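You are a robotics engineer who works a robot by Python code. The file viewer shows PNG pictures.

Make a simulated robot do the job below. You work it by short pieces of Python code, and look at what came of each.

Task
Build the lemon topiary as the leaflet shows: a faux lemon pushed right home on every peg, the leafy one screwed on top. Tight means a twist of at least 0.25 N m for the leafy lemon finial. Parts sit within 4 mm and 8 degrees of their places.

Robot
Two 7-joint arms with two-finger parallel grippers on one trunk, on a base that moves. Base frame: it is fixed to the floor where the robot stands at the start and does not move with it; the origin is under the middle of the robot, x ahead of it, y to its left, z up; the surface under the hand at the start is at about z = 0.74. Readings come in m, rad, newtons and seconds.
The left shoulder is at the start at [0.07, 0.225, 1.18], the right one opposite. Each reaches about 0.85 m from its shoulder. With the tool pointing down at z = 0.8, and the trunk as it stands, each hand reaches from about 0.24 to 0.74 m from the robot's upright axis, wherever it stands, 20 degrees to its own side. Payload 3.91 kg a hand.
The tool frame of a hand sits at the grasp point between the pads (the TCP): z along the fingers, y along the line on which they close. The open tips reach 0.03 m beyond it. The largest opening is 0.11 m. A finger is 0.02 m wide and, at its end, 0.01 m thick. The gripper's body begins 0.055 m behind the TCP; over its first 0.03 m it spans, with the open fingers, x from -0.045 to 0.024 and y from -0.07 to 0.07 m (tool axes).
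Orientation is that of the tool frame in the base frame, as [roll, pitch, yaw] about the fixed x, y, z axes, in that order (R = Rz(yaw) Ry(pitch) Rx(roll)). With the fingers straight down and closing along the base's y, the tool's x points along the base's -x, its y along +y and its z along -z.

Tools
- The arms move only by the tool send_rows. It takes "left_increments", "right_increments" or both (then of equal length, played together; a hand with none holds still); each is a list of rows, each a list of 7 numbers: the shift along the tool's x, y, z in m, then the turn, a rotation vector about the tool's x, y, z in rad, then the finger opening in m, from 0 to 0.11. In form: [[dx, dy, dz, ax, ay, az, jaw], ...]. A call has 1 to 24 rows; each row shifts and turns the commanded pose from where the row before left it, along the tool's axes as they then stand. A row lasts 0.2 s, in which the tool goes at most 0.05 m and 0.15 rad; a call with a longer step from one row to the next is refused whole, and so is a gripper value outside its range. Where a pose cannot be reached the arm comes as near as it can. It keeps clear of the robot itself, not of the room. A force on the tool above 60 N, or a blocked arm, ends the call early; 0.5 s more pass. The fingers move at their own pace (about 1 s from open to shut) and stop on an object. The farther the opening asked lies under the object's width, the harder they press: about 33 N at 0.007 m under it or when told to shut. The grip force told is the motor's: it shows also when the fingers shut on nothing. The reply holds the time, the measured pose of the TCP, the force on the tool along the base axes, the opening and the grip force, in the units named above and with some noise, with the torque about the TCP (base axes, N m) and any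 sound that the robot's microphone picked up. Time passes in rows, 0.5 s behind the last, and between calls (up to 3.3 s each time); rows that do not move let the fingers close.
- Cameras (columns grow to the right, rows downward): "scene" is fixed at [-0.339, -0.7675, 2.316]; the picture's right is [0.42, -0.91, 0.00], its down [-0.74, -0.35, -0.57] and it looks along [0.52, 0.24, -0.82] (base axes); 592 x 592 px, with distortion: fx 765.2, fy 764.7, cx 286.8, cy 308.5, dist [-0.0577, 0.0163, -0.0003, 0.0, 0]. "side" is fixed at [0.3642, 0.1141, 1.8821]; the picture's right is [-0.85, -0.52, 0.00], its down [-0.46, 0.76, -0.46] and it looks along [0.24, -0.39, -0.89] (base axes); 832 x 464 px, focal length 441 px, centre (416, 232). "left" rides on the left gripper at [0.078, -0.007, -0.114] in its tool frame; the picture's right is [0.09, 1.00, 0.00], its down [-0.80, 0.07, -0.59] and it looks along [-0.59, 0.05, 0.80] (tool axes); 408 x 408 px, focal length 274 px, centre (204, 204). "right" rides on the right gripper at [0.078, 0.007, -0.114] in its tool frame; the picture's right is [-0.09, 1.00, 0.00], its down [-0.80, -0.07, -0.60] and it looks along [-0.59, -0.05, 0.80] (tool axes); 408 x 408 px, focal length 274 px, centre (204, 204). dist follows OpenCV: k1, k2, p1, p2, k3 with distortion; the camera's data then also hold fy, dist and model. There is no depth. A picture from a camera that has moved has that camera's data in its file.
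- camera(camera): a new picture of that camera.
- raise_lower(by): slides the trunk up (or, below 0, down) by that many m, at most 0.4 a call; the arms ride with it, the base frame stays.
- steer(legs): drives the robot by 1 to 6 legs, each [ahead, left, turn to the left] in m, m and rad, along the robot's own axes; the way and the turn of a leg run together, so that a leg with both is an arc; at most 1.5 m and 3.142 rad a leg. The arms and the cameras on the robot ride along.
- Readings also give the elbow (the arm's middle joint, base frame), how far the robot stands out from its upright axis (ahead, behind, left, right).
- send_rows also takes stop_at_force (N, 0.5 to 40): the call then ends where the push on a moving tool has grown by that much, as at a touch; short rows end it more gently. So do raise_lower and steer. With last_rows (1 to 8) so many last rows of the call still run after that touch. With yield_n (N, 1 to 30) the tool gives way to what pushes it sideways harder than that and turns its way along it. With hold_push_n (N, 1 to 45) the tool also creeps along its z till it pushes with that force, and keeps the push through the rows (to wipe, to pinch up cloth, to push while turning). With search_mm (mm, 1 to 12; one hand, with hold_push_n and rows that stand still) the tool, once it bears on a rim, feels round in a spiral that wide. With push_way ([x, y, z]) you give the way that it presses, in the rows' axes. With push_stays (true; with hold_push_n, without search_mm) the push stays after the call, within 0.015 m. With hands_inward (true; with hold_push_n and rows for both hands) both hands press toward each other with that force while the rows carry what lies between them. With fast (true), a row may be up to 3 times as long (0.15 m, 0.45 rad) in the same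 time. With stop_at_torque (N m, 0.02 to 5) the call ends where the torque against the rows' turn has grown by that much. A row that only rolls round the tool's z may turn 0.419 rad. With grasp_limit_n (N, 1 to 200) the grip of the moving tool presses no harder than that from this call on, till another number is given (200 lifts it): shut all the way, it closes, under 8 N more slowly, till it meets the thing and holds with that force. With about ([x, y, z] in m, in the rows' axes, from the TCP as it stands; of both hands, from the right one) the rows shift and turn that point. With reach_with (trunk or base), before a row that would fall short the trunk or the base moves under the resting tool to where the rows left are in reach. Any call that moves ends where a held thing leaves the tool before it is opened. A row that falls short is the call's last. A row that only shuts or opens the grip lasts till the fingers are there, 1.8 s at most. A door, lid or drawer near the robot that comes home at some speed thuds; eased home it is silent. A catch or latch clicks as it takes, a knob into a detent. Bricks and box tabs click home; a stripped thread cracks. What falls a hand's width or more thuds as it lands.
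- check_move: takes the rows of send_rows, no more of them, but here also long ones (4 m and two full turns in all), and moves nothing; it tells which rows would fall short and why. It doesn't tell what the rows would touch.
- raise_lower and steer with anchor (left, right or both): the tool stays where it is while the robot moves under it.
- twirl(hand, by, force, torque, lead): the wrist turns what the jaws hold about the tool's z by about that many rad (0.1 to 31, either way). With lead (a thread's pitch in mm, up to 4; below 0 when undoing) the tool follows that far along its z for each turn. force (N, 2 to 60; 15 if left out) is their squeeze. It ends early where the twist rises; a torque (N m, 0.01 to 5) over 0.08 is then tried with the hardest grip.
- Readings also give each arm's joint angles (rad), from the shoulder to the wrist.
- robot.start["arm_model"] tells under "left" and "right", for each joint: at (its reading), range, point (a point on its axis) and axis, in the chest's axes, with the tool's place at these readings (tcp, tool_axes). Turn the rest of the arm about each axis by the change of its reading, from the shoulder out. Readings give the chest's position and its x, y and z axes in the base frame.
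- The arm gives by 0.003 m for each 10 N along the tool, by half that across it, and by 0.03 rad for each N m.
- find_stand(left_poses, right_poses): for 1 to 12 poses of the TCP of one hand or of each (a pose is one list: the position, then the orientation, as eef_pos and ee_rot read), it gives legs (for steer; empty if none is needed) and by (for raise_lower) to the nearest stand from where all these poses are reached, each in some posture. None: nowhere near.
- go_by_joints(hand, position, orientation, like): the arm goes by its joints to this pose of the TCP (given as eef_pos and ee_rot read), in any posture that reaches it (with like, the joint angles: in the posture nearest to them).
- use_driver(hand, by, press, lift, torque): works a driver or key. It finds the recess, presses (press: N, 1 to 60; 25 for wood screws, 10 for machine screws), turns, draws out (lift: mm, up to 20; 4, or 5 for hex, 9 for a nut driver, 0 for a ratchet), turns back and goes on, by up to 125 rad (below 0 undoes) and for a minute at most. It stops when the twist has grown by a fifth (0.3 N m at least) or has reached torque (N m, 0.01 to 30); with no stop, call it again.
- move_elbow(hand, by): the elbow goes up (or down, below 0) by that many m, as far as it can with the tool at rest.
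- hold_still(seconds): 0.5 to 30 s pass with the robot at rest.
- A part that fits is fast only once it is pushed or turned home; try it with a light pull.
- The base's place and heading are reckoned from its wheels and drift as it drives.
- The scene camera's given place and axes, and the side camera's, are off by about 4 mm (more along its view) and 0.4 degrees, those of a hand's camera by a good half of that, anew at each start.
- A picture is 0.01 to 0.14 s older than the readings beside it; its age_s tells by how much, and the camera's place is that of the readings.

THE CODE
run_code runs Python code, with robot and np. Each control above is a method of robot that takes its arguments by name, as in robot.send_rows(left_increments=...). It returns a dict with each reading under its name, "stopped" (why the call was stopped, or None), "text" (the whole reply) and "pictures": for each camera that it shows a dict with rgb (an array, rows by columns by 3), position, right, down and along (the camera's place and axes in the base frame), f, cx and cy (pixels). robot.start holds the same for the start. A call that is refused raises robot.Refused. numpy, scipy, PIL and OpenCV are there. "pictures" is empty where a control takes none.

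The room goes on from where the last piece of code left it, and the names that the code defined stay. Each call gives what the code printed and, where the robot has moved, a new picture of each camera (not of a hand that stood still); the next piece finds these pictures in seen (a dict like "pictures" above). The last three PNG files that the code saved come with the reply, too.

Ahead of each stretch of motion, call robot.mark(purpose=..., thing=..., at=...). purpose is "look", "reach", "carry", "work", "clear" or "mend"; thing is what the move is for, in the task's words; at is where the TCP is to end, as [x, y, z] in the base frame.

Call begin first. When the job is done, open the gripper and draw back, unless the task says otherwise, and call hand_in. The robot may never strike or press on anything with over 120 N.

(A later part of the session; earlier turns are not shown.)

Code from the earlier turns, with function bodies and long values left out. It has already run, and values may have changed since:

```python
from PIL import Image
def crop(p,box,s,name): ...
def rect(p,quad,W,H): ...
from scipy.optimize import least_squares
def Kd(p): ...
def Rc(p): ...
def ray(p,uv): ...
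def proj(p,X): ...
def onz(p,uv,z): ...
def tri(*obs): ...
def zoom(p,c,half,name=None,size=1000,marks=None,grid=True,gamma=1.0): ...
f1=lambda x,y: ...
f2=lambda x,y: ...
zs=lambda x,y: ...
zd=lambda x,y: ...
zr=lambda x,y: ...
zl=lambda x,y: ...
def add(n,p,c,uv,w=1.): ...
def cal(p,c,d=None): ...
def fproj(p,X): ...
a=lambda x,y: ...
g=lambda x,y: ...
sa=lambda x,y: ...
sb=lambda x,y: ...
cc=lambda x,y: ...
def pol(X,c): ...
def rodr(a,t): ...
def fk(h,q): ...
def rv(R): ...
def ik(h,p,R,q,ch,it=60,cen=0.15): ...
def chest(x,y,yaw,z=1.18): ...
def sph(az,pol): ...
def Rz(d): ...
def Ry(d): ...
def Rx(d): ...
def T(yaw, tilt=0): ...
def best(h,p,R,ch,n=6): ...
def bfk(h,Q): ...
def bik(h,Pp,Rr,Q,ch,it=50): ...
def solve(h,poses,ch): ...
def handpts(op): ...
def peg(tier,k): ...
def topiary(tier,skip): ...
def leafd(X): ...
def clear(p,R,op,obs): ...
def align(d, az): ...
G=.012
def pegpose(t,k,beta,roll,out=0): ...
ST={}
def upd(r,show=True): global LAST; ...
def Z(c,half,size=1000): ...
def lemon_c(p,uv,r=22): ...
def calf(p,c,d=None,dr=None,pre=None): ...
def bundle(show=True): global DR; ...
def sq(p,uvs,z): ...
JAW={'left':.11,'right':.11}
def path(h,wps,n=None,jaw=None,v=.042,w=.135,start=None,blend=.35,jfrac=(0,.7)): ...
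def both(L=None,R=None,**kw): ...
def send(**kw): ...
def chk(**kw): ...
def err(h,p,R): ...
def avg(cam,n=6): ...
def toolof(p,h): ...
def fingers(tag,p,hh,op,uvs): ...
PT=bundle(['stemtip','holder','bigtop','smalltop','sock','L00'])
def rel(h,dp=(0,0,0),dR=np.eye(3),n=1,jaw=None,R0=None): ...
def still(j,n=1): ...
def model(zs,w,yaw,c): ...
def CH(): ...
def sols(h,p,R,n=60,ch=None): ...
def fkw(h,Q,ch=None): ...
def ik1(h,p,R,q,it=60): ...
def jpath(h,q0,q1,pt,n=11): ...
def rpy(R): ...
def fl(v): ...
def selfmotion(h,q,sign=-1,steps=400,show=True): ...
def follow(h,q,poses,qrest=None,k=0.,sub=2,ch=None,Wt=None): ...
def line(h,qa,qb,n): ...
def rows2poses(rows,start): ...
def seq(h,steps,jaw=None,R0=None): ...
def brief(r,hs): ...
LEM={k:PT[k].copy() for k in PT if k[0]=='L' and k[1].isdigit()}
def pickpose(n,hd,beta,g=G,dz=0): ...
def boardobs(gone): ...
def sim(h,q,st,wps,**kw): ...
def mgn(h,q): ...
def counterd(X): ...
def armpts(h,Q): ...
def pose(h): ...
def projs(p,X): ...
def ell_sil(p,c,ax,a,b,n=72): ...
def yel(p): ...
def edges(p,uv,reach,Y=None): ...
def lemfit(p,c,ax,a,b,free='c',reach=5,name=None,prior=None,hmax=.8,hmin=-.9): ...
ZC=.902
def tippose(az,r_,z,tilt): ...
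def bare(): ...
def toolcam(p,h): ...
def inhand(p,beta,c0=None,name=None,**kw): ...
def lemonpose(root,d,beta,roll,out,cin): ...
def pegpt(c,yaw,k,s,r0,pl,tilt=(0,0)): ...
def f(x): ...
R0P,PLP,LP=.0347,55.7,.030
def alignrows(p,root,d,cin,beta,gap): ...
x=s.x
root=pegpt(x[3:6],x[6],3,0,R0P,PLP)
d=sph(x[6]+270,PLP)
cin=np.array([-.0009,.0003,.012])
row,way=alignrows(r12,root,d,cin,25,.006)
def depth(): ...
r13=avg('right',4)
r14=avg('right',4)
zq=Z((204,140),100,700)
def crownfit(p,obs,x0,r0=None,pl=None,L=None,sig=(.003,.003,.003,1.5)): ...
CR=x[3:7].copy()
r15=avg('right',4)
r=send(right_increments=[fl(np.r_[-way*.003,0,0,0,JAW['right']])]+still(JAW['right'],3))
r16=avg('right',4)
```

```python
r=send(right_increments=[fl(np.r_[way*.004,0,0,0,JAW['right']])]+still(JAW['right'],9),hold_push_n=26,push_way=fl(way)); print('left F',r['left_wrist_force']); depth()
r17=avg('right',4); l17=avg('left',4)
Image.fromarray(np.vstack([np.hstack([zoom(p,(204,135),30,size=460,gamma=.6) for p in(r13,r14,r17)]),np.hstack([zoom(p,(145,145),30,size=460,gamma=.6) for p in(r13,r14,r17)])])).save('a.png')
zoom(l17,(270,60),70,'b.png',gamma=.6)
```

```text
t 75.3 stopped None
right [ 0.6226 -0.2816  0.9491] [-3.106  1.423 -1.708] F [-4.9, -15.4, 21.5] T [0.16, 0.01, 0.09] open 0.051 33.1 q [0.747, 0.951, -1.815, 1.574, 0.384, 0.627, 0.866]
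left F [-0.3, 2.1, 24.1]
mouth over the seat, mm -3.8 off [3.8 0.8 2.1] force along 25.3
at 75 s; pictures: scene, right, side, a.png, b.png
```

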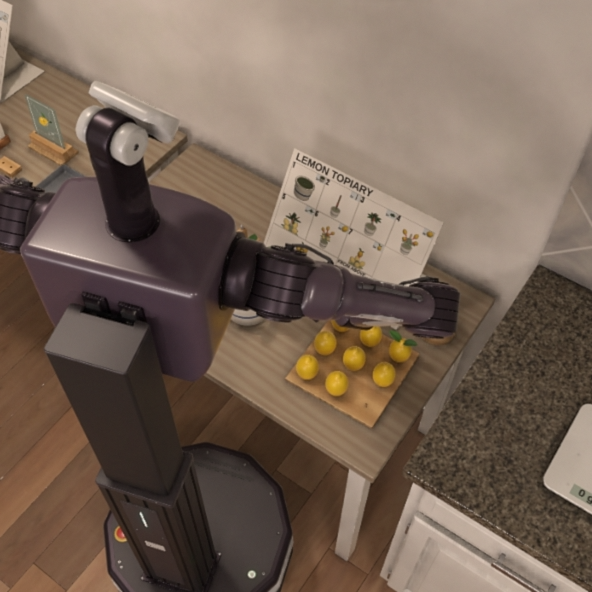

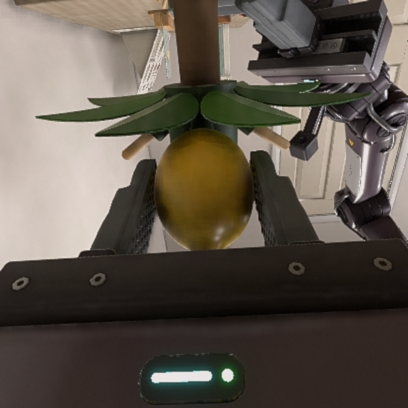

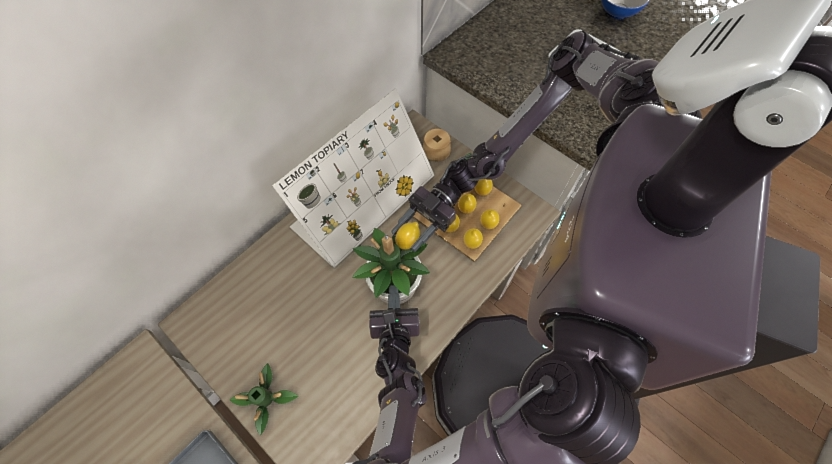

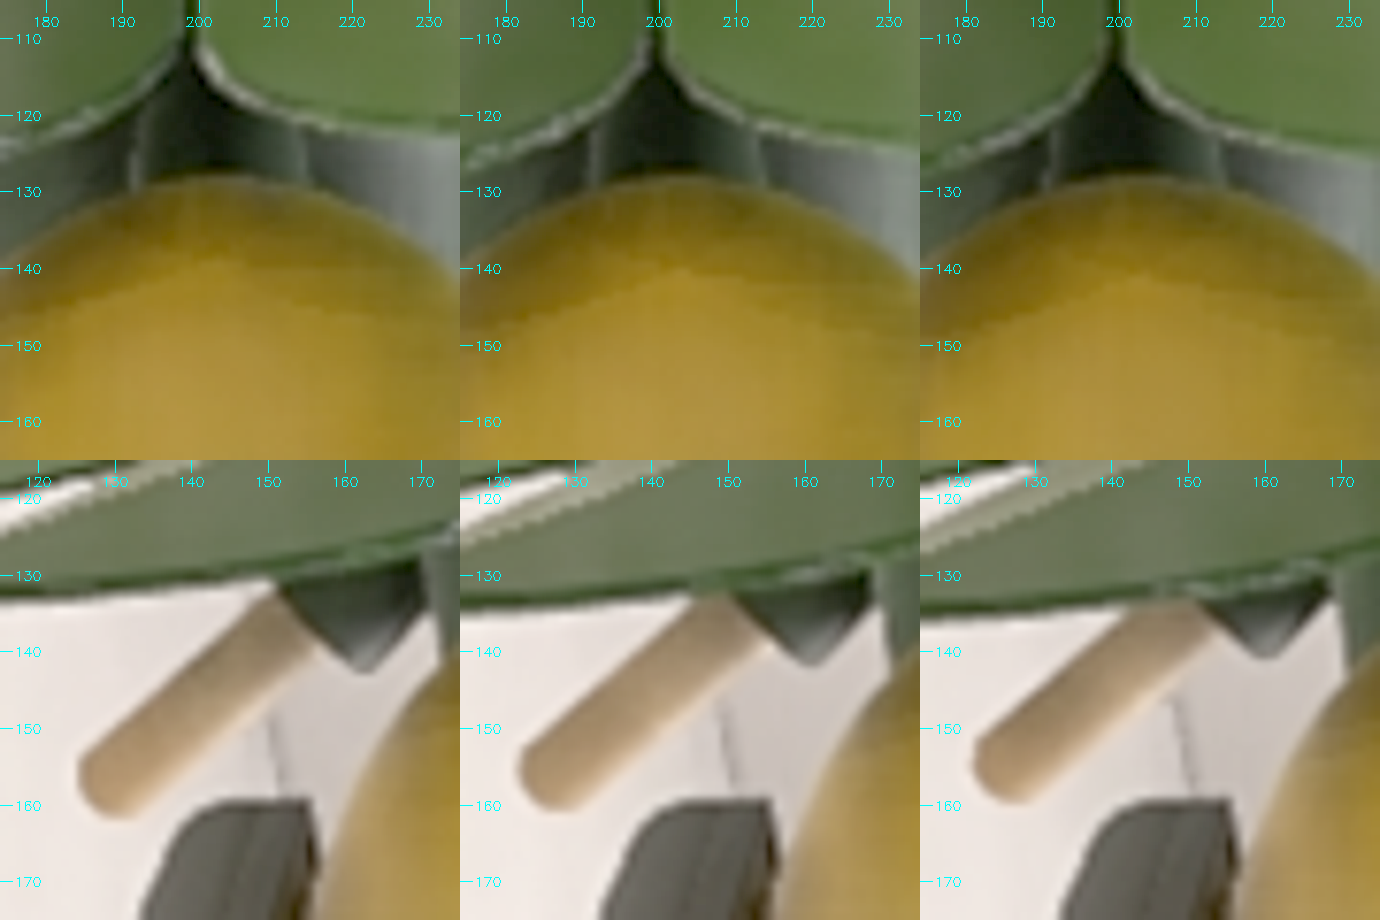

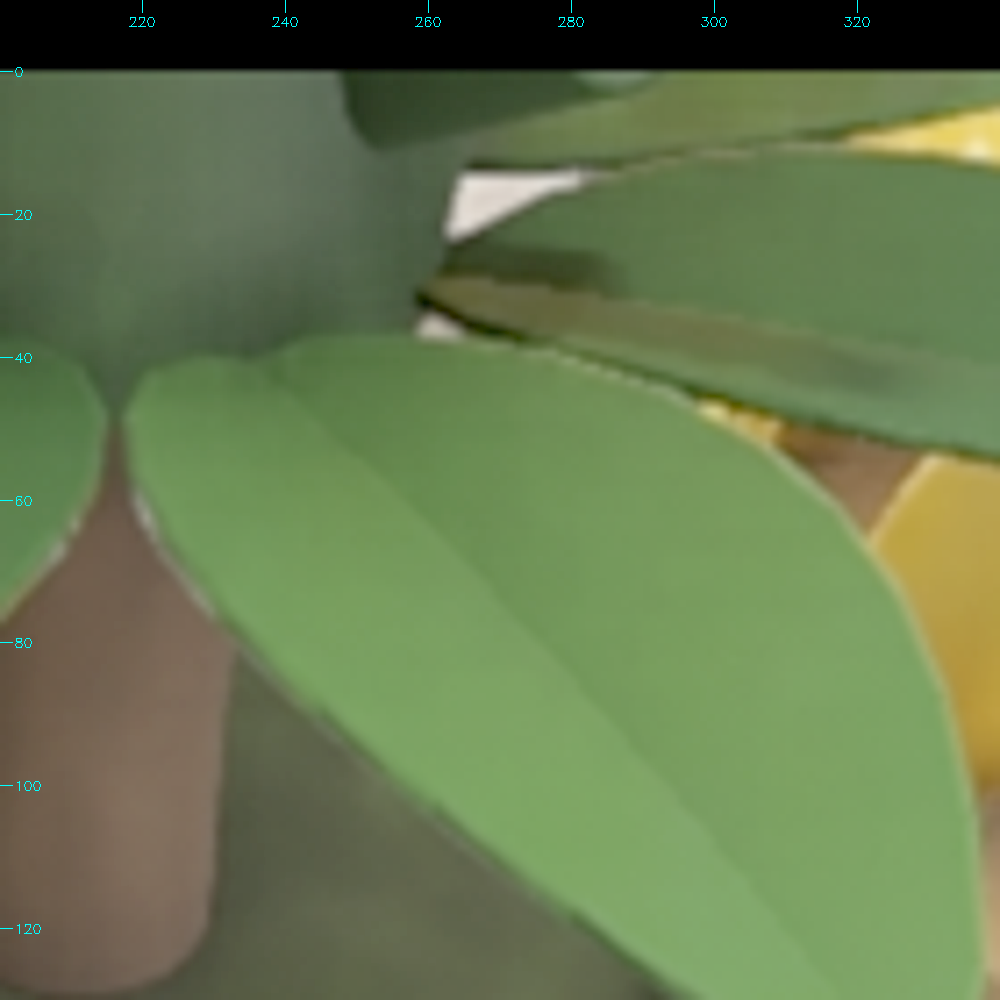

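```python
robot.mark(purpose='clear',thing='first lemon',at=fl(pose('right')[0]))
r=send(right_increments=[fl(np.r_[-way*.009,0,0,0,JAW['right']])]+still(.068))
SEAT=.032; C0=np.array([.632,-.2115,0]); YAW=-9.8
def peg(tier,k):
    az=YAW+90*k+45*tier; d=sph(az,(55.7,42)[tier]); return C0+sph(az,90)*(.0347,.031)[tier]+[0,0,(.9295,.9295+.068)[tier]],d
def pegpose(t,k,beta,roll,out=0,cin=None):
    return lemonpose(*peg(t,k),beta,roll,out,np.array([0,0,G]) if cin is None else cin)
for n in PT:
    if n in LEM and n!='L02': LEM[n]=PT[n]*[1,1,0]+[0,0,.7838]
GONE=['L02']
def lefthand():
    p,R=pose('left'); H=handpts(JAW['left']); return np.c_[H[:,:3]@R.T+p,H[:,3]]
def tree(on,tier):
    L=[(*(C0+[0,0,z]),.012) for z in np.arange(.84,1.045,.01)]+[(*(C0+[0,0,ZC+z]),.024) for z in np.arange(.005,.055+.066*tier,.01)]
    for t in range(tier+1):
        for k in range(4):
            r_,d=peg(t,k)
            L+=[(*(r_+d*s),q) for s,q in((.022,.024),(.032,.026),(.042,.024),(.064,.008))] if (t,k) in on else [(*(r_+d*s),.004) for s in(.005,.015,.027)]
    L+=[(*(C0+sph(YAW+22.5+45*k,90)*r_+[0,0,ZC+.008]),.009) for k in range(8) for r_ in(.05,.07,.088)]
    if tier: L+=[(*(C0+sph(YAW+45+90*k,90)*r_+[0,0,ZC+.074]),.008) for k in range(4) for r_ in(.045,.06,.075)]
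    L+=[(*(C0+sph(15*k,90)*.064+[0,0,.838]),.01) for k in range(24)]
    return np.array(L)
ON=[(0,3)]; TIER=0
def audit(rows,start,q,op,gone,held=None,h='right',on=None,verbose=True):
    Ps=rows2poses(rows,start); Q,e=follow(h,q,Ps,sub=1); ob=np.vstack([tree(ON if on is None else on,TIER),boardobs(gone)]); lh=lefthand()
    cl=[clear(p,R,op,ob) for p,R in Ps]; cL=min(clear(p,R,op,lh) for p,R in Ps); X=armpts(h,Q)
    arm=(np.linalg.norm(X[:,None]-ob[None,:,:3],axis=2)-ob[None,:,3]).min()
    s=''
    if held is not None: s=' lemon '+str([round((np.linalg.norm(ob[:,:3]-(p+R@held),axis=1)-ob[:,3]).min()*1000-35) for p,R in Ps])
    if verbose: print(len(rows),'rows; q',np.round(Q[-1],2),'ik',round(e.max(),3),'step',round(np.abs(np.diff(Q,axis=0)).max(),2),'\n  hand',[round(c*1000) for c in cl],'left',round(cL*1000),'arm',round(arm*1000),'counter',round(counterd(X).min()*1000),'leaflet',round(leafd(X).min()*1000),s)
    return Q,e,Ps
def topick(st,n,hd,beta,back,mids=()):
    pk=pickpose(n,hd,beta); hov=(pk[0]-pk[1][:,2]*.05+[0,0,.02],pk[1])
    return path('right',[back,*mids,hov,pk],start=st,jaw=.068),pk
st=pose('right'); qn=np.array(ST['right_joint angles'])
rows,pk=topick(st,'L12',30,25,(st[0]-st[1][:,2]*.06+[0,0,.01],st[1]))
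Q,e,_=audit(rows,st,qn,.068,GONE+['L12']); c=chk(right_increments=rows)
pre=pegpose(0,2,25,180,.043)
rows2=path('right',[(pk[0]+[0,0,.07],pk[1]),(np.array([.48,-.36,.97]),T(10,60)),pre],start=pk); _=audit(rows2,pk,Q[-1],.052,GONE+['L12'],held=np.array([0,0,G]))
```

```text
t 76.4 stopped None
right [ 0.6225 -0.2824  0.9465] [ 3.117  1.407 -1.767] F [-0.1, 0.3, 0.2] T [0.02, 0.02, 0.0] open 0.0682 0.0 q [0.747, 0.96, -1.819, 1.58, 0.374, 0.62, 0.864]
16 rows; q [ 0.68  1.32 -1.94  1.61  0.1  -0.12  1.28] ik 0.0 step 0.1 
  hand [6, 7, 18, 38, 61, 84, 81, 75, 54, 49, 45, 44, 38, 21, 14, 13] left 13 arm 115 counter 118 leaflet 237 
every row is in reach
15 rows; q [-0.33 -0.1  -1.15  1.45  1.46  0.2   0.12] ik 0.0 step 0.71 
  hand [17, 20, 36, 41, 54, 68, 79, 100, 88, 77, 51, 36, 27, 32, 36] left 21 arm 135 counter 122 leaflet 269  lemon [19, 23, 36, 32, 38, 54, 67, 82, 88, 69, 53, 27, 19, 10, 9]
at 76 s; pictures: scene, right, side
```

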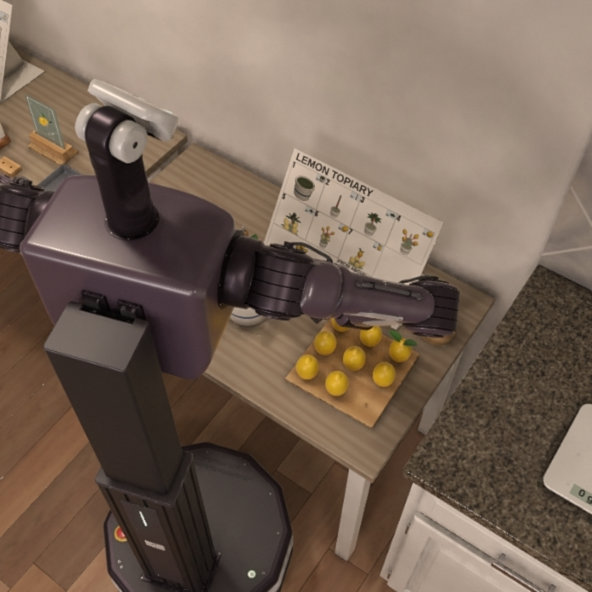

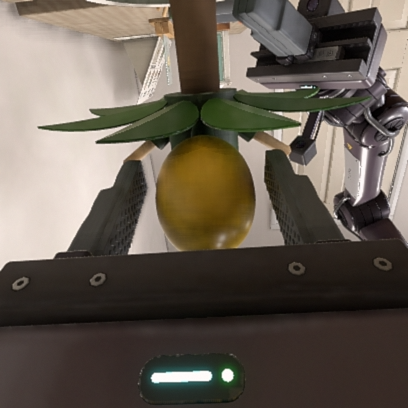

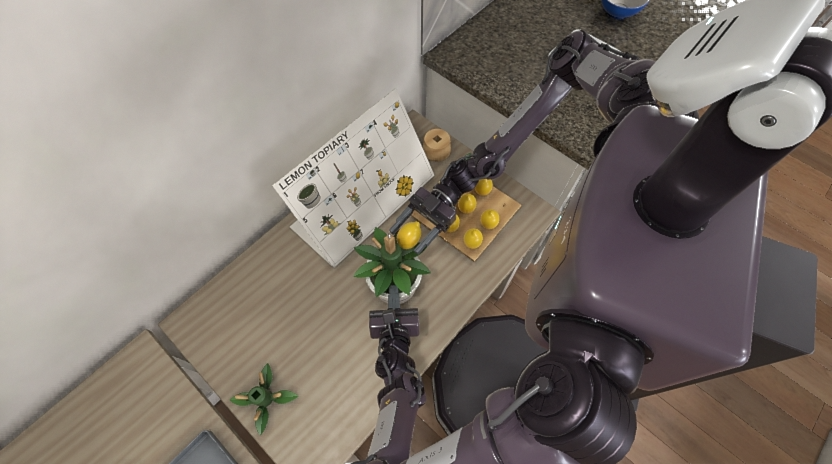

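```python
def sclear(p,R,op,obs):
    H=handpts(op); X=H[:,:3]@R.T+p; return (np.linalg.norm(X[:,None]-obs[None,:,:3],axis=2)-H[:,3:4]-obs[None,:,3]).min()
lh=lefthand()
for ro in(150,165,180,195,210):
    pre=pegpose(0,2,25,ro,.043); fin=pegpose(0,2,25,ro,0)
    rows2=path('right',[(pk[0]+[0,0,.07],pk[1]),(np.array([.48,-.36,.97]),T(10,55)),pre,fin],start=pk); Q2,e,_=audit(rows2,pk,Q[-1],.052,GONE+['L12'],verbose=False)
    print(ro,np.round(fin[1][:,2],2),np.round(Q2[-1],2),e.max().round(3),'left',round(sclear(*fin,.068,lh)*1000),'tree',round(sclear(*fin,.068,tree(ON,0))*1000),np.round(fkw('right',Q2[-1])[2][0,3:6],2).ravel())
robot.mark(purpose='reach',thing='second lemon',at=fl(pk[0]))
r=send(right_increments=rows); err('right',*pk)
rp=avg('right',4); print(inhand(rp,25,name='a.png',hmax=.6))
```

```text
150 [ 0.91 -0.37 -0.21] [-0.32 -0.37 -0.87  1.23  1.43  0.31  0.61] 0.002 left 6 tree 1 [ 0.21 -0.34  1.11  0.33 -0.1   1.03  0.39 -0.13  0.99]
165 [ 0.95 -0.27 -0.17] [-0.3  -0.24 -0.97  1.28  1.41  0.25  0.4 ] 0.0 left 17 tree 10 [ 0.22 -0.38  1.1   0.32 -0.12  1.01  0.38 -0.15  0.98]
180 [ 0.97 -0.17 -0.16] [-0.25 -0.1  -1.1   1.35  1.41  0.14  0.19] 0.001 left 25 tree 18 [ 0.23 -0.42  1.09  0.31 -0.15  1.    0.38 -0.17  0.98]
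195 [ 0.98 -0.06 -0.17] [-0.19  0.03 -1.22  1.44  1.41  0.03 -0.02] 0.002 left 23 tree 10 [ 0.25 -0.45  1.08  0.3  -0.18  1.    0.37 -0.19  0.98]
210 [ 0.98  0.05 -0.21] [-0.12  0.16 -1.33  1.54  1.39 -0.1  -0.23] 0.001 left 27 tree 1 [ 0.28 -0.49  1.08  0.3  -0.22  1.    0.37 -0.21  0.99]
t 80.6 stopped None
right [ 0.563  -0.598   0.7944] [ 3.139  0.436 -2.619] F [-0.1, -0.8, -0.4] T [-0.01, -0.06, -0.02] open 0.0682 0.2 q [0.654, 1.314, -1.916, 1.611, 0.098, -0.124, 1.269]
right miss mm [-0.2  0.4 -0.4] deg [0.15 0.08 0.01]
(array([-0.0012, -0.0019,  0.0141]), 0.026, 0.035, 43, 0.4)
at 81 s; pictures: scene, right, side, a.png
```

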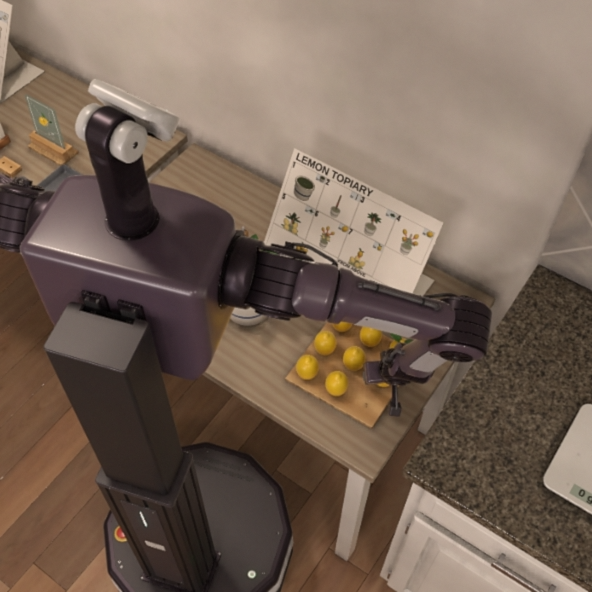

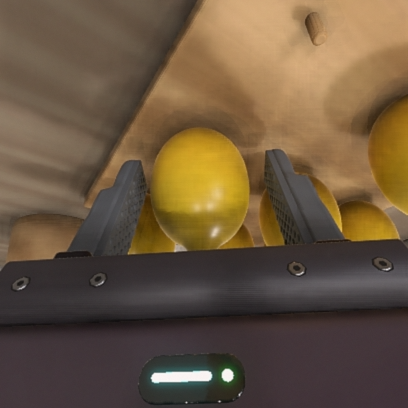

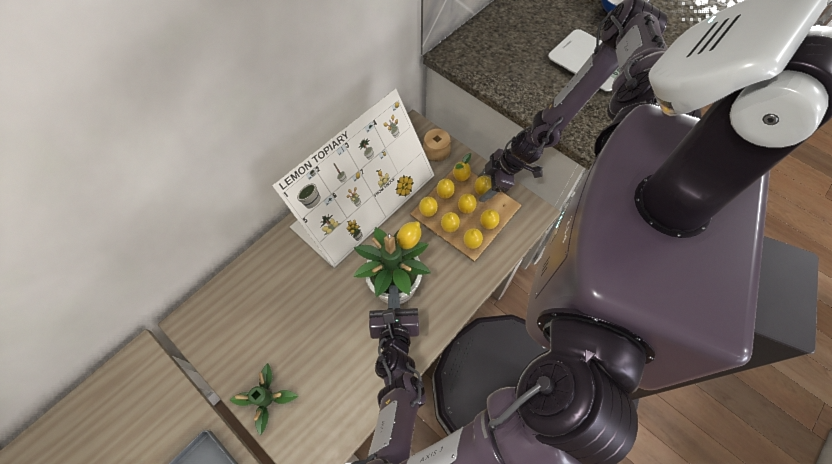

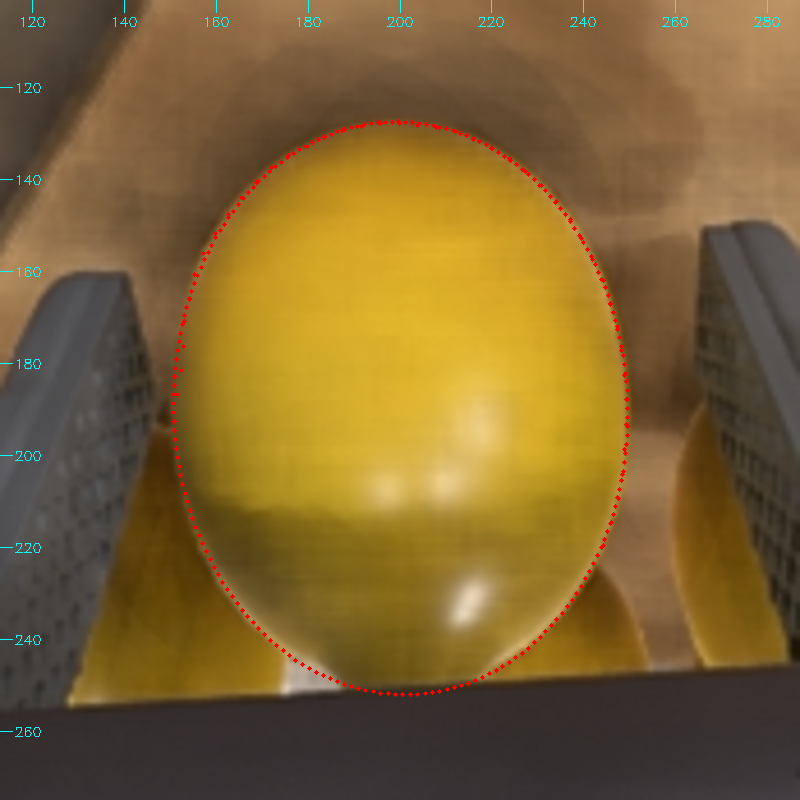

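```python
def grab(beta,n):
    rp=avg('right',4); c0=inhand(rp,beta,hmax=.6)[0]; sh=c0-[-.0007,.0003,G]
    assert np.abs(sh).max()<.008, c0
    r=send(right_increments=[fl(np.r_[sh,0,0,0,.057])]+still(.04))
    rp=avg('right',4); res_=inhand(rp,beta,hmax=.6); print('in hand',res_); GONE.append(n); return res_[0],rp
cin,rp=grab(25,'L12')
st=pose('right'); qn=np.array(ST['right_joint angles']); pre=pegpose(0,2,25,180,.043,cin)
rows=path('right',[(st[0]+[0,0,.07],st[1]),(np.array([.48,-.36,.97]),T(10,55)),pre],start=st); _=audit(rows,st,qn,.052,GONE,held=cin); c=chk(right_increments=rows)
c=chk(right_increments=path('right',[(st[0]+[0,0,.07],st[1]),(np.array([.48,-.36,.97]),T(10,55)),pre,pegpose(0,2,25,180,-.005,cin)],start=st))
```

```text
t 81.5 stopped None
right [ 0.564  -0.5982  0.7922] [ 3.139  0.436 -2.619] F [0.7, 0.3, 0.6] T [-0.01, -0.03, -0.04] open 0.0516 32.8 q [0.656, 1.309, -1.913, 1.6, 0.094, -0.117, 1.271]
in hand (array([0.0003, 0.0003, 0.0113]), 0.026, 0.035, 42, 0.34)
15 rows; q [-0.32 -0.11 -1.16  1.44  1.46  0.19  0.13] ik 0.002 step 0.81 
  hand [17, 19, 35, 40, 54, 67, 78, 98, 88, 76, 50, 35, 26, 31, 35] left 19 arm 134 counter 121 leaflet 268  lemon [19, 23, 35, 31, 38, 54, 66, 81, 88, 70, 54, 27, 19, 10, 9]
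right hand would fall short: row 15 (row 15: the arm would meet the robot's body; short by 0.007 m and 0.017 rad; the last pose is in reach with the trunk moved by -0.05 m; with reach_with the robot looks for a place from which the rows are in reach)
every row is in reach
at 82 s; pictures: scene, right, side
```

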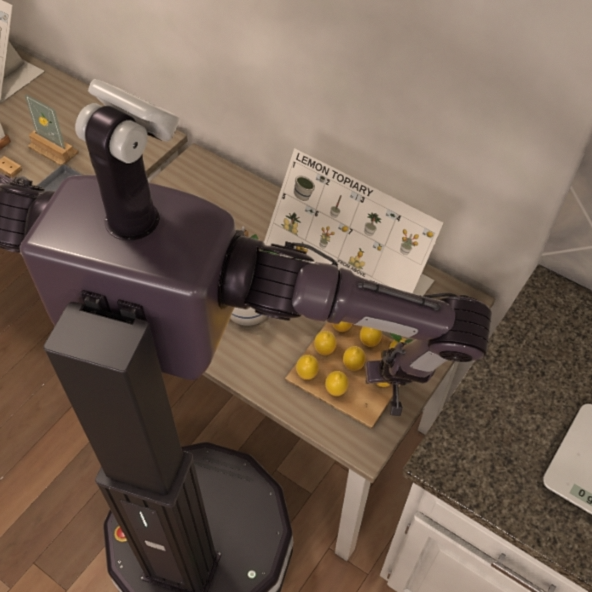

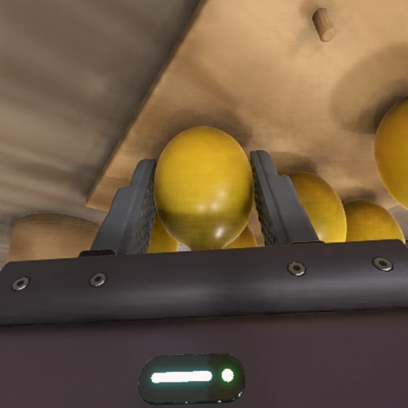

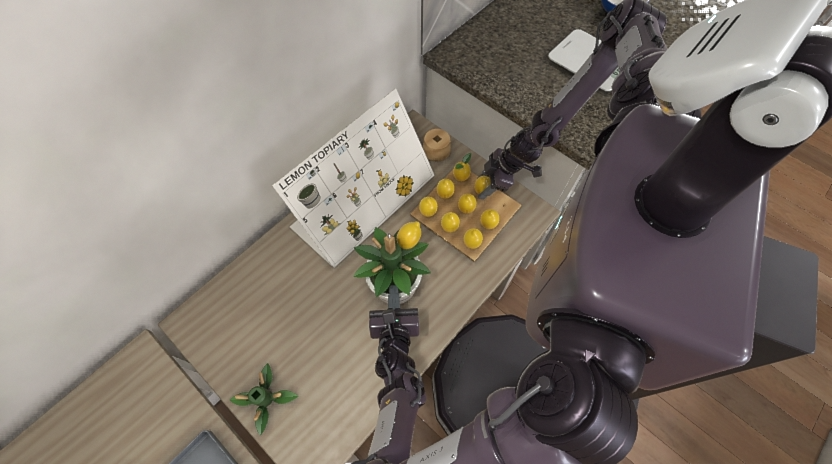

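```python
for ro,mid in[(195,(np.array([.5,-.38,.97]),T(15,55))),(203,(np.array([.5,-.38,.97]),T(15,55))),(0,(np.array([.52,-.40,1.02]),T(100,0))),(12,(np.array([.52,-.40,1.02]),T(100,0)))]:
    pre=pegpose(0,2,25,ro,.043,cin); fin=pegpose(0,2,25,ro,-.005,cin)
    rows=path('right',[(st[0]+[0,0,.07],st[1]),mid,pre],start=st); print(ro); _=audit(rows,st,qn,.052,GONE,held=cin)
    print('  left',round(sclear(*fin,.068,lh)*1000),'tree',round(sclear(*fin,.068,tree(ON,0))*1000))
    extra=path('right',[fin],start=pre,n=1) if len(rows)<24 else []
    c=chk(right_increments=(rows+extra)[:24])
```

```text
195
15 rows; q [-0.25  0.03 -1.27  1.52  1.46  0.07 -0.1 ] ik 0.0 step 0.57 
  hand [17, 19, 33, 39, 56, 67, 83, 102, 81, 65, 44, 30, 24, 31, 33] left 18 arm 134 counter 121 leaflet 267  lemon [19, 22, 34, 32, 37, 58, 72, 86, 81, 59, 43, 24, 16, 9, 9]
  left 21 tree 7
every row is in reach
203
15 rows; q [-0.22  0.09 -1.33  1.57  1.46  0.01 -0.22] ik 0.0 step 0.55 
  hand [17, 19, 33, 38, 56, 67, 83, 102, 81, 66, 44, 28, 25, 31, 30] left 18 arm 134 counter 121 leaflet 267  lemon [19, 22, 34, 32, 37, 58, 72, 86, 81, 59, 43, 24, 16, 9, 9]
  left 22 tree 3
every row is in reach
0
24 rows; q [ 1.54 -0.22 -2.15  1.88 -1.46 -0.54  0.95] ik 0.0 step 0.18 
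  hand [17, 18, 33, 42, 53, 60, 72, 89, 108, 122, 129, 110, 93, 77, 63, 51, 40, 38, 42, 29, 21, 26, 33, 33] left 18 arm 134 counter 120 leaflet 267  lemon [19, 22, 35, 39, 40, 48, 63, 82, 99, 112, 121, 109, 96, 84, 71, 57, 47, 39, 36, 30, 20, 11, 9, 9]
  left 26 tree 10
every row is in reach
12
25 rows; q [ 1.59 -0.32 -2.18  1.82 -1.46 -0.4   0.79] ik 0.0 step 0.26 
  hand [17, 19, 34, 43, 54, 61, 74, 91, 110, 123, 127, 109, 93, 79, 66, 54, 44, 38, 40, 39, 25, 20, 26, 30, 29] left 18 arm 134 counter 121 leaflet 267  lemon [19, 22, 35, 39, 40, 49, 64, 83, 101, 113, 120, 108, 97, 85, 73, 61, 51, 43, 38, 37, 29, 19, 11, 9, 9]
  left 16 tree 2
every row is in reach
at 82 s; pictures: scene, side
```

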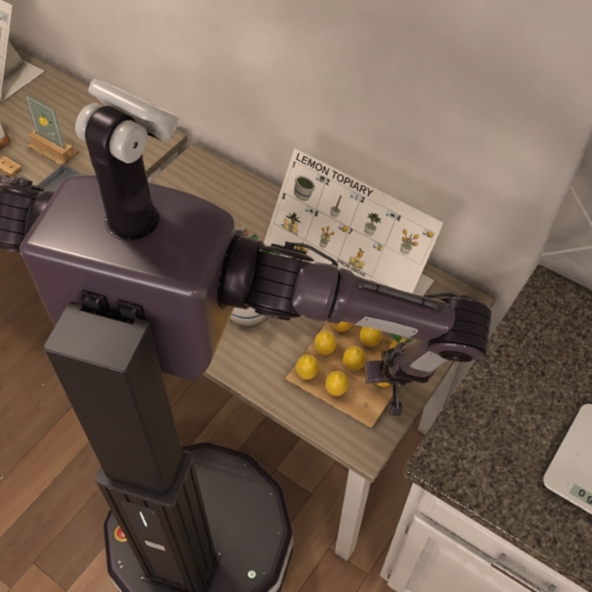

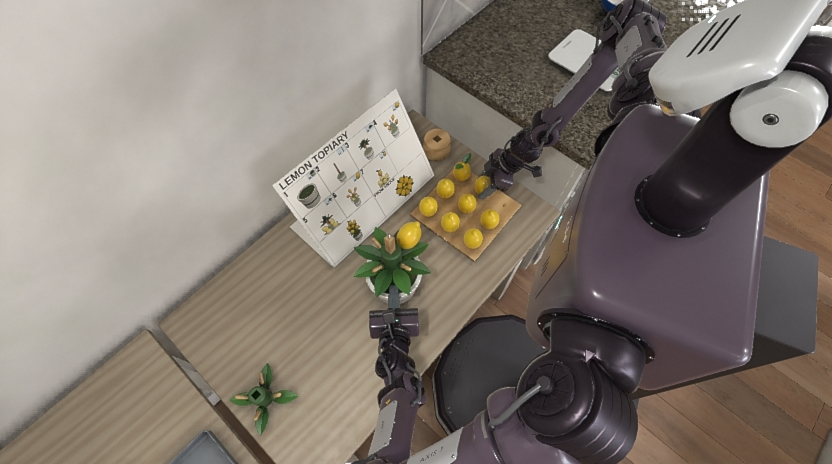

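```python
pre=pegpose(0,2,25,195,.043,cin)
rows=path('right',[(st[0]+[0,0,.07],st[1]),(np.array([.5,-.38,.97]),T(15,55)),pre],start=st,v=.038)
robot.mark(purpose='carry',thing='second lemon',at=fl(pre[0]))
r=send(right_increments=rows); err('right',*pre); print(r['left_wrist_force'])
def pegmarks(tier,ks=range(4)): return [peg(tier,k)[0]+peg(tier,k)[1]*s for k in ks for s in(0,LP)]
rv_=avg('right',6); print(inhand(rv_,25,hmax=.6))
zoom(rv_,(204,130),130,'a.png',size=1300,marks=proj(calf(rv_,'right'),pegmarks(0,[1,2,3])),gamma=.7)
```

```text
t 85.8 stopped None
right [ 0.5269 -0.1939  0.9724] [-2.225  1.291 -2.272] F [-0.4, 0.1, 0.0] T [0.03, 0.01, -0.02] open 0.0516 33.2 q [-0.342, -0.007, -1.164, 1.539, 1.365, 0.175, -0.131]
right miss mm [ 1.4  0.6 -2.1] deg [-0.32 -0.32 -0.3 ]
[-1.3, -2.3, 24.5]
(array([-0.0005, -0.    ,  0.0133]), 0.026, 0.035, 22, 0.23)
at 86 s; pictures: scene, right, side, a.png
```

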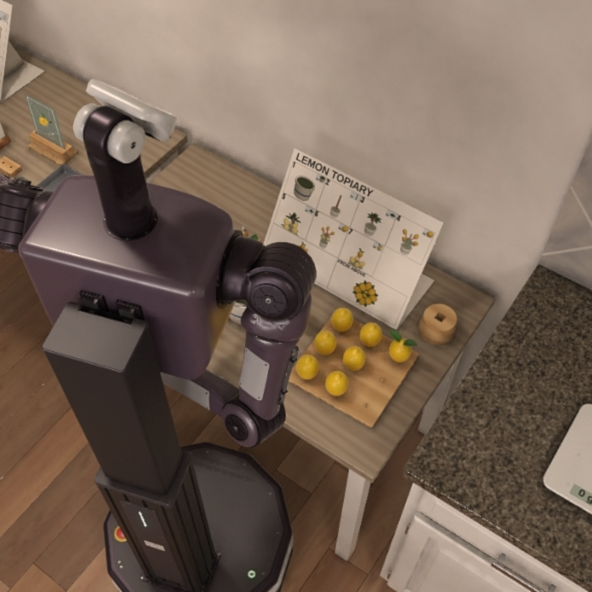

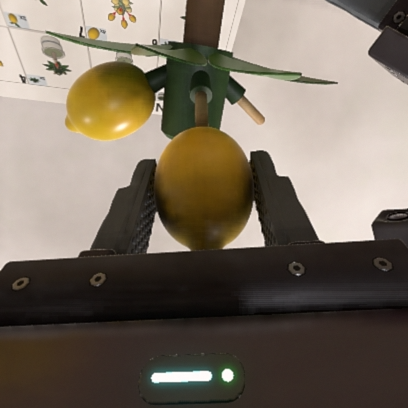

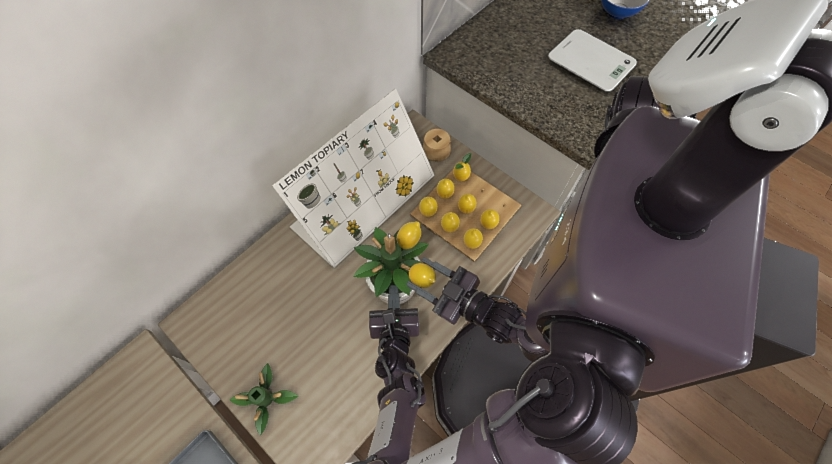

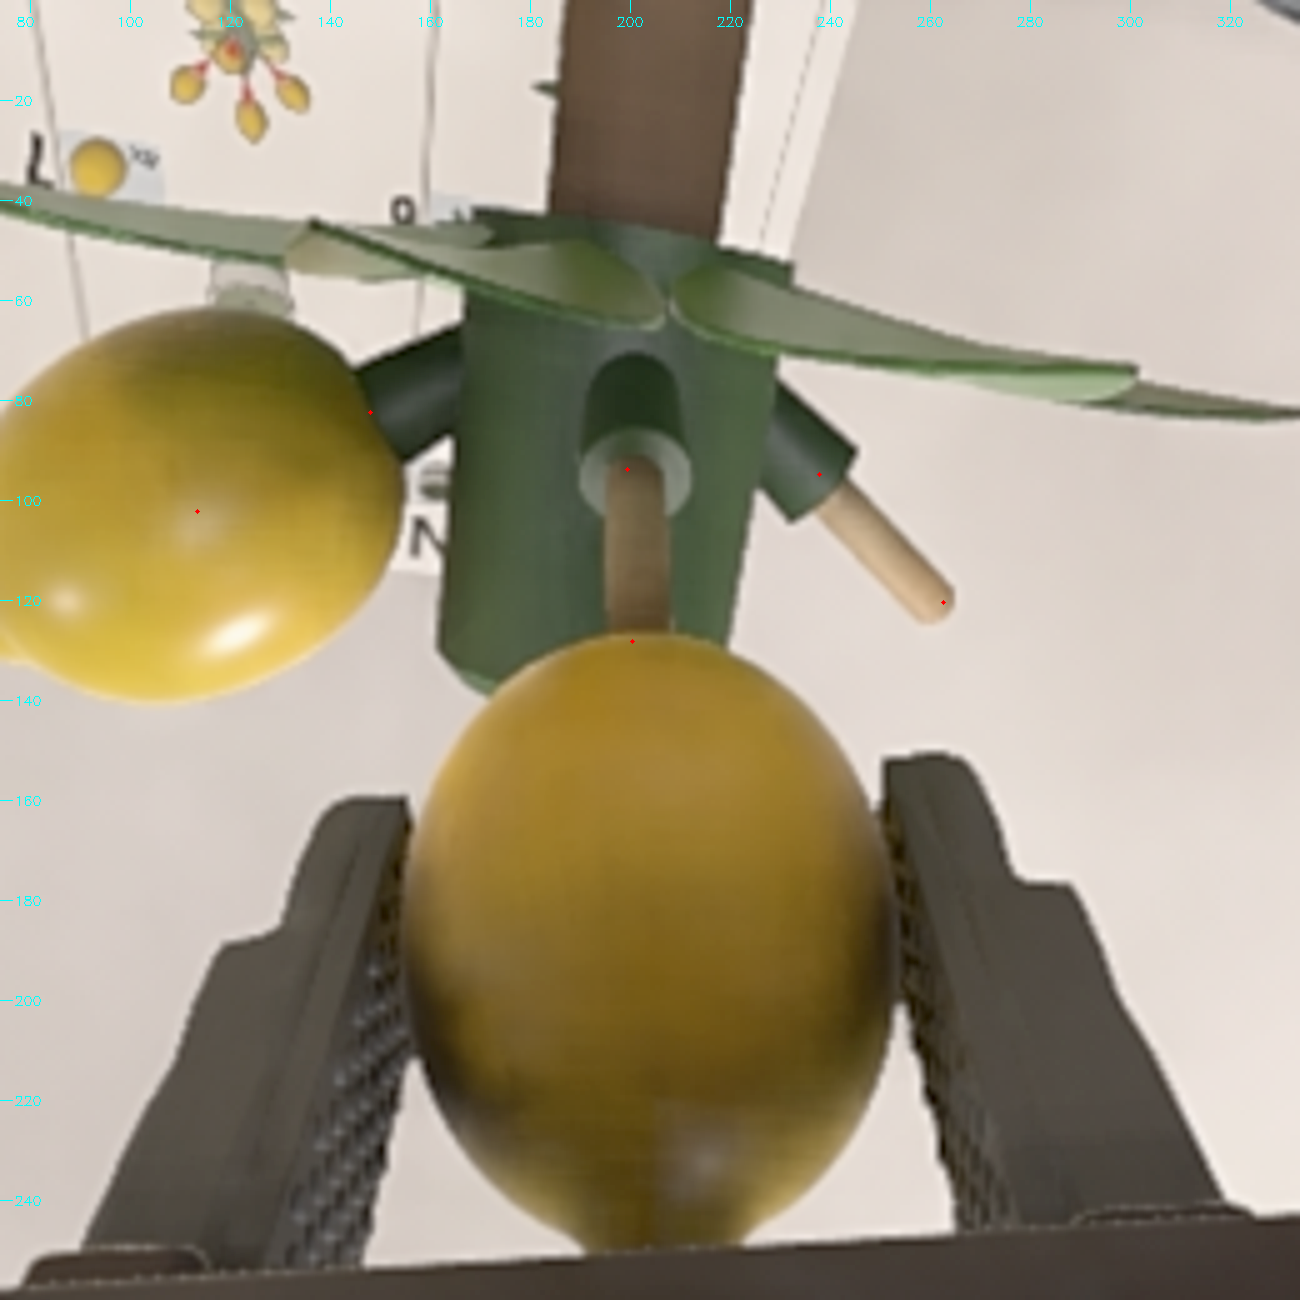

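```python
zv=Z((204,130),130,1300)
def crown0(tier): return np.r_[C0[:2],peg(tier,0)[0][2],YAW+45*tier]
xx,fn=crownfit(rv_,[(2,0,zv(636,474)),(1,0,zv(824,487)),(1,1,zv(942,612)),(3,0,zv(379,416))],crown0(0),sig=(.0013,.0013,.0013,1.2)); print(xx,fn)
def slide(p,xx,k,cin,beta,label,r0=None,pl=None,press=10):
    global root,d,way
    r0=r0 or R0P; pl=pl or PLP
    root=pegpt(xx[:3],xx[3],k,0,r0,pl); d=sph(xx[3]+90*k,pl)
    row,way=alignrows(p,root,d,cin,beta,.005)
    pt,Rt=toolof(p,'right'); robot.mark(purpose='work',thing=label,at=fl(root+d*SEAT-Rt@cin))
    r=send(right_increments=[row]+[fl(np.r_[way*.005,0,0,0,JAW['right']])]*8,stop_at_force=5); depth()
    return r
cin=np.array([0,.0002,.012])
r=slide(rv_,xx,2,cin,25,'lemon onto the near lower peg')
```

```text
[  0.6328  -0.2106   0.9304 -10.0955] [-0.5  1.6 -0.3 -2.3  1.6 -1.7 -0.8  1.8  0.7  0.7  0.7 -0.2]
mouth: along 9.9 off axis [ 1.5 -0.5 -0.7] turn [-0.2  0.4  0.1]
t 88.5 stopped stopped in row 9 (right hand): the force on the tool changed by as much as was asked; the commanded pose now lies on the row's line, as far along as the tool got
right [ 0.5623 -0.2004  0.9518] [-2.249  1.292 -2.298] F [-0.5, 0.0, 0.2] T [0.04, 0.01, 0.02] open 0.0516 32.6 q [-0.356, -0.051, -1.002, 1.494, 1.201, 0.213, -0.127]
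mouth over the seat, mm -0.2 off [ 0.8 -1.3  1.5] force along 0.5
at 88 s; pictures: scene, right, side
```

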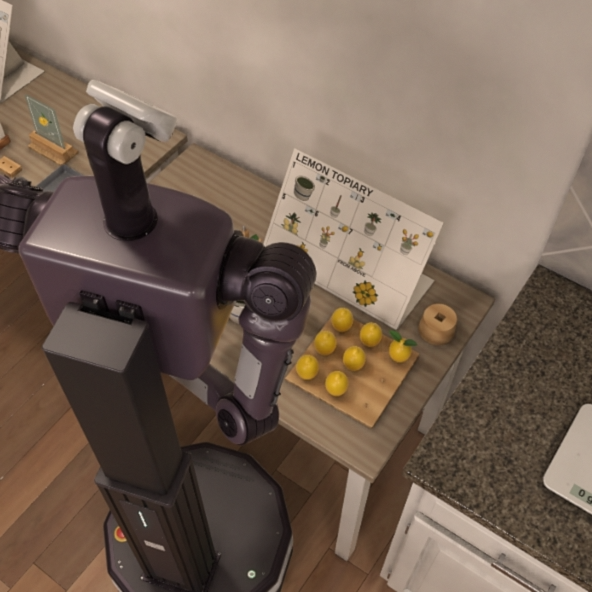

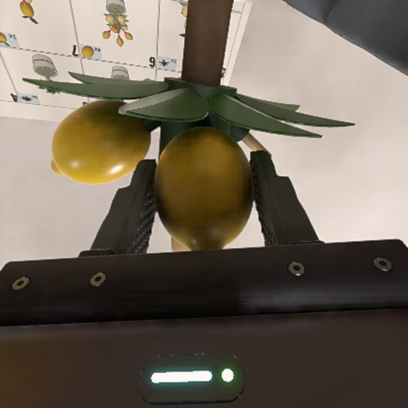

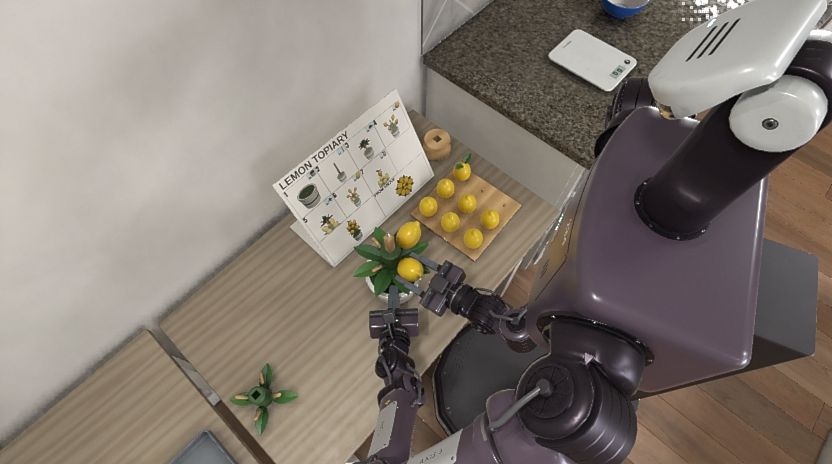

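```python
def home(label,press=10,op=.065):
    r=send(right_increments=still(JAW['right'],4),hold_push_n=press,push_way=fl(way)); depth(); print('left F',r['left_wrist_force'])
    robot.mark(purpose='clear',thing=label,at=fl(pose('right')[0]))
    r=send(right_increments=[fl(np.r_[-way*.003,0,0,0,JAW['right']])]+still(op))
home('second lemon'); ON.append((0,2))
st=pose('right'); qn=np.array(ST['right_joint angles'])
rows,pk=topick(st,'L01',37,48,(st[0]-st[1][:,2]*.04+[0,0,.035],st[1]),mids=[(np.array([.48,-.40,.95]),T(15,55))])
for row in rows[:3]: row[6]=.065
Q,e,_=audit(rows,st,qn,.066,GONE+['L01']); c=chk(right_increments=rows)
for k in(0,1):
    pre=pegpose(0,k,48,0,.043); fin=pegpose(0,k,48,0,-.003)
    rows2=path('right',[(pk[0]+[0,0,.07],pk[1]),(pre[0]+[0,-.07,.075] if k==0 else pre[0]+[.03,-.1,.14],pre[1]),(pre[0]+[0,0,.03 if k==0 else .09],pre[1]),pre,fin],start=pk); _=audit(rows2,pk,Q[-1],.052,GONE+['L01'],held=np.array([0,0,G]))
```

```text
t 89.5 stopped None
right [ 0.5632 -0.1992  0.9504] [-2.23   1.295 -2.281] F [-5.9, 0.3, 9.1] T [-0.06, -0.05, -0.06] open 0.0516 33.3 q [-0.353, -0.054, -0.998, 1.482, 1.201, 0.22, -0.122]
mouth over the seat, mm -1.0 off [ 0.5 -0.3  0.8] force along 10.0
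left F [1.6, -1.7, 24.9]
t 90.3 stopped None
right [ 0.5621 -0.1996  0.9506] [-2.267  1.29  -2.306] F [-0.4, -0.3, -0.6] T [-0.02, -0.01, 0.0] open 0.0653 0.0 q [-0.356, -0.044, -1.0, 1.499, 1.192, 0.206, -0.126]
15 rows; q [-0.51  1.07 -0.82  1.6   0.38  0.17  0.71] ik 0.0 step 0.21 
  hand [6, 6, 8, -1, 28, 58, 80, 96, 83, 60, 53, 53, 31, 18, 14] left 14 arm 112 counter 98 leaflet 333 
every row is in reach
18 rows; q [ 1.35  0.23 -1.77  1.2  -1.3   0.02  2.85] ik 0.012 step 0.95 
  hand [17, 19, 34, 40, 51, 71, 85, 57, 36, 34, 54, 84, 81, 58, 42, 21, 11, 7] left 21 arm 82 counter 101 leaflet 225  lemon [19, 22, 33, 41, 48, 55, 74, 61, 41, 37, 47, 68, 71, 45, 16, -12, -31, -37]
21 rows; q [ 1.49 -0.11 -2.05  1.21 -1.23  0.1   1.64] ik 0.009 step 0.97 
  hand [17, 20, 37, 41, 56, 84, 80, 56, 34, 33, 44, 20, 24, 31, 39, 64, 76, 46, 23, 11, 7] left 22 arm 82 counter 101 leaflet 308  lemon [19, 23, 36, 39, 49, 73, 70, 36, 14, 16, 28, 14, 22, 26, 26, 41, 50, 21, -8, -30, -37]
at 90 s; pictures: scene, right, side
```

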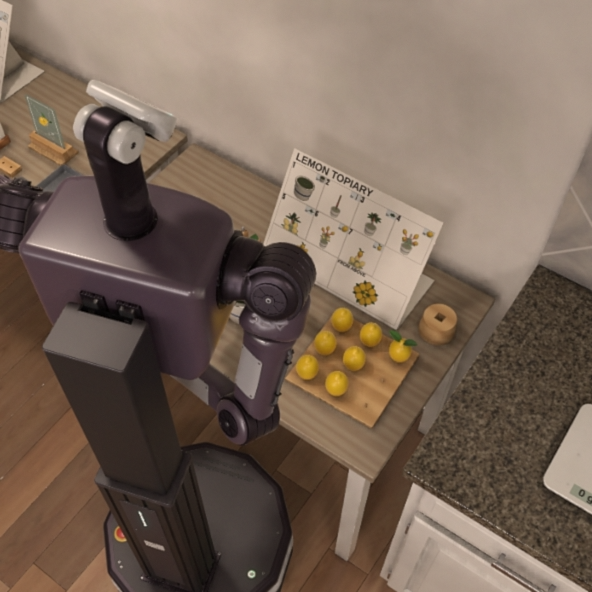

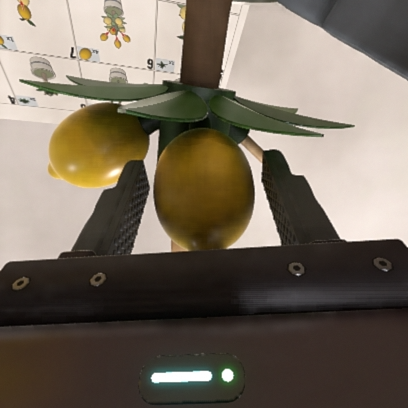

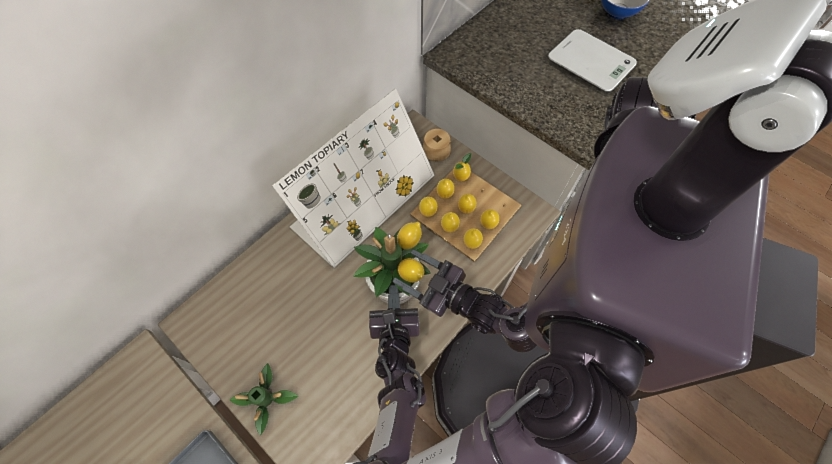

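```python
rows,pk=topick(st,'L01',37,48,(st[0]-st[1][:,2]*.05+[0,0,.06],st[1]),mids=[(np.array([.48,-.40,.98]),T(15,55))])
for row in rows[:3]: row[6]=.065
Q,e,Ps=audit(rows,st,qn,.066,GONE+['L01']); c=chk(right_increments=rows)
ob=np.vstack([tree(ON,0),boardobs(GONE+['L01'])])
if 'every row is in reach' in c['text'] and min(sclear(p,R,.066,ob) for p,R in Ps)>.005:
    robot.mark(purpose='reach',thing='third lemon',at=fl(pk[0]))
    r=send(right_increments=rows); err('right',*pk)
    rp=avg('right',4); print(inhand(rp,48,name='a.png',hmax=.6))
```

```text
16 rows; q [-0.49  1.08 -0.85  1.6   0.4   0.17  0.72] ik 0.0 step 0.23 
  hand [6, 6, 20, 22, 26, 53, 86, 101, 115, 95, 69, 58, 54, 31, 18, 14] left 14 arm 112 counter 98 leaflet 333 
every row is in reach
t 94.6 stopped None
right [ 0.4916 -0.5113  0.7928] [ 3.139  0.835 -2.5  ] F [0.6, -1.2, 0.6] T [-0.03, 0.0, -0.02] open 0.0683 0.1 q [-0.559, 1.059, -0.761, 1.618, 0.361, 0.164, 0.686]
right miss mm [-1.7 -0.4  0.3] deg [-0.02  0.23 -0.18]
(array([-0.0022, -0.0002,  0.0206]), 0.026, 0.035, 14, 0.32)
at 95 s; pictures: scene, right, side, a.png
```

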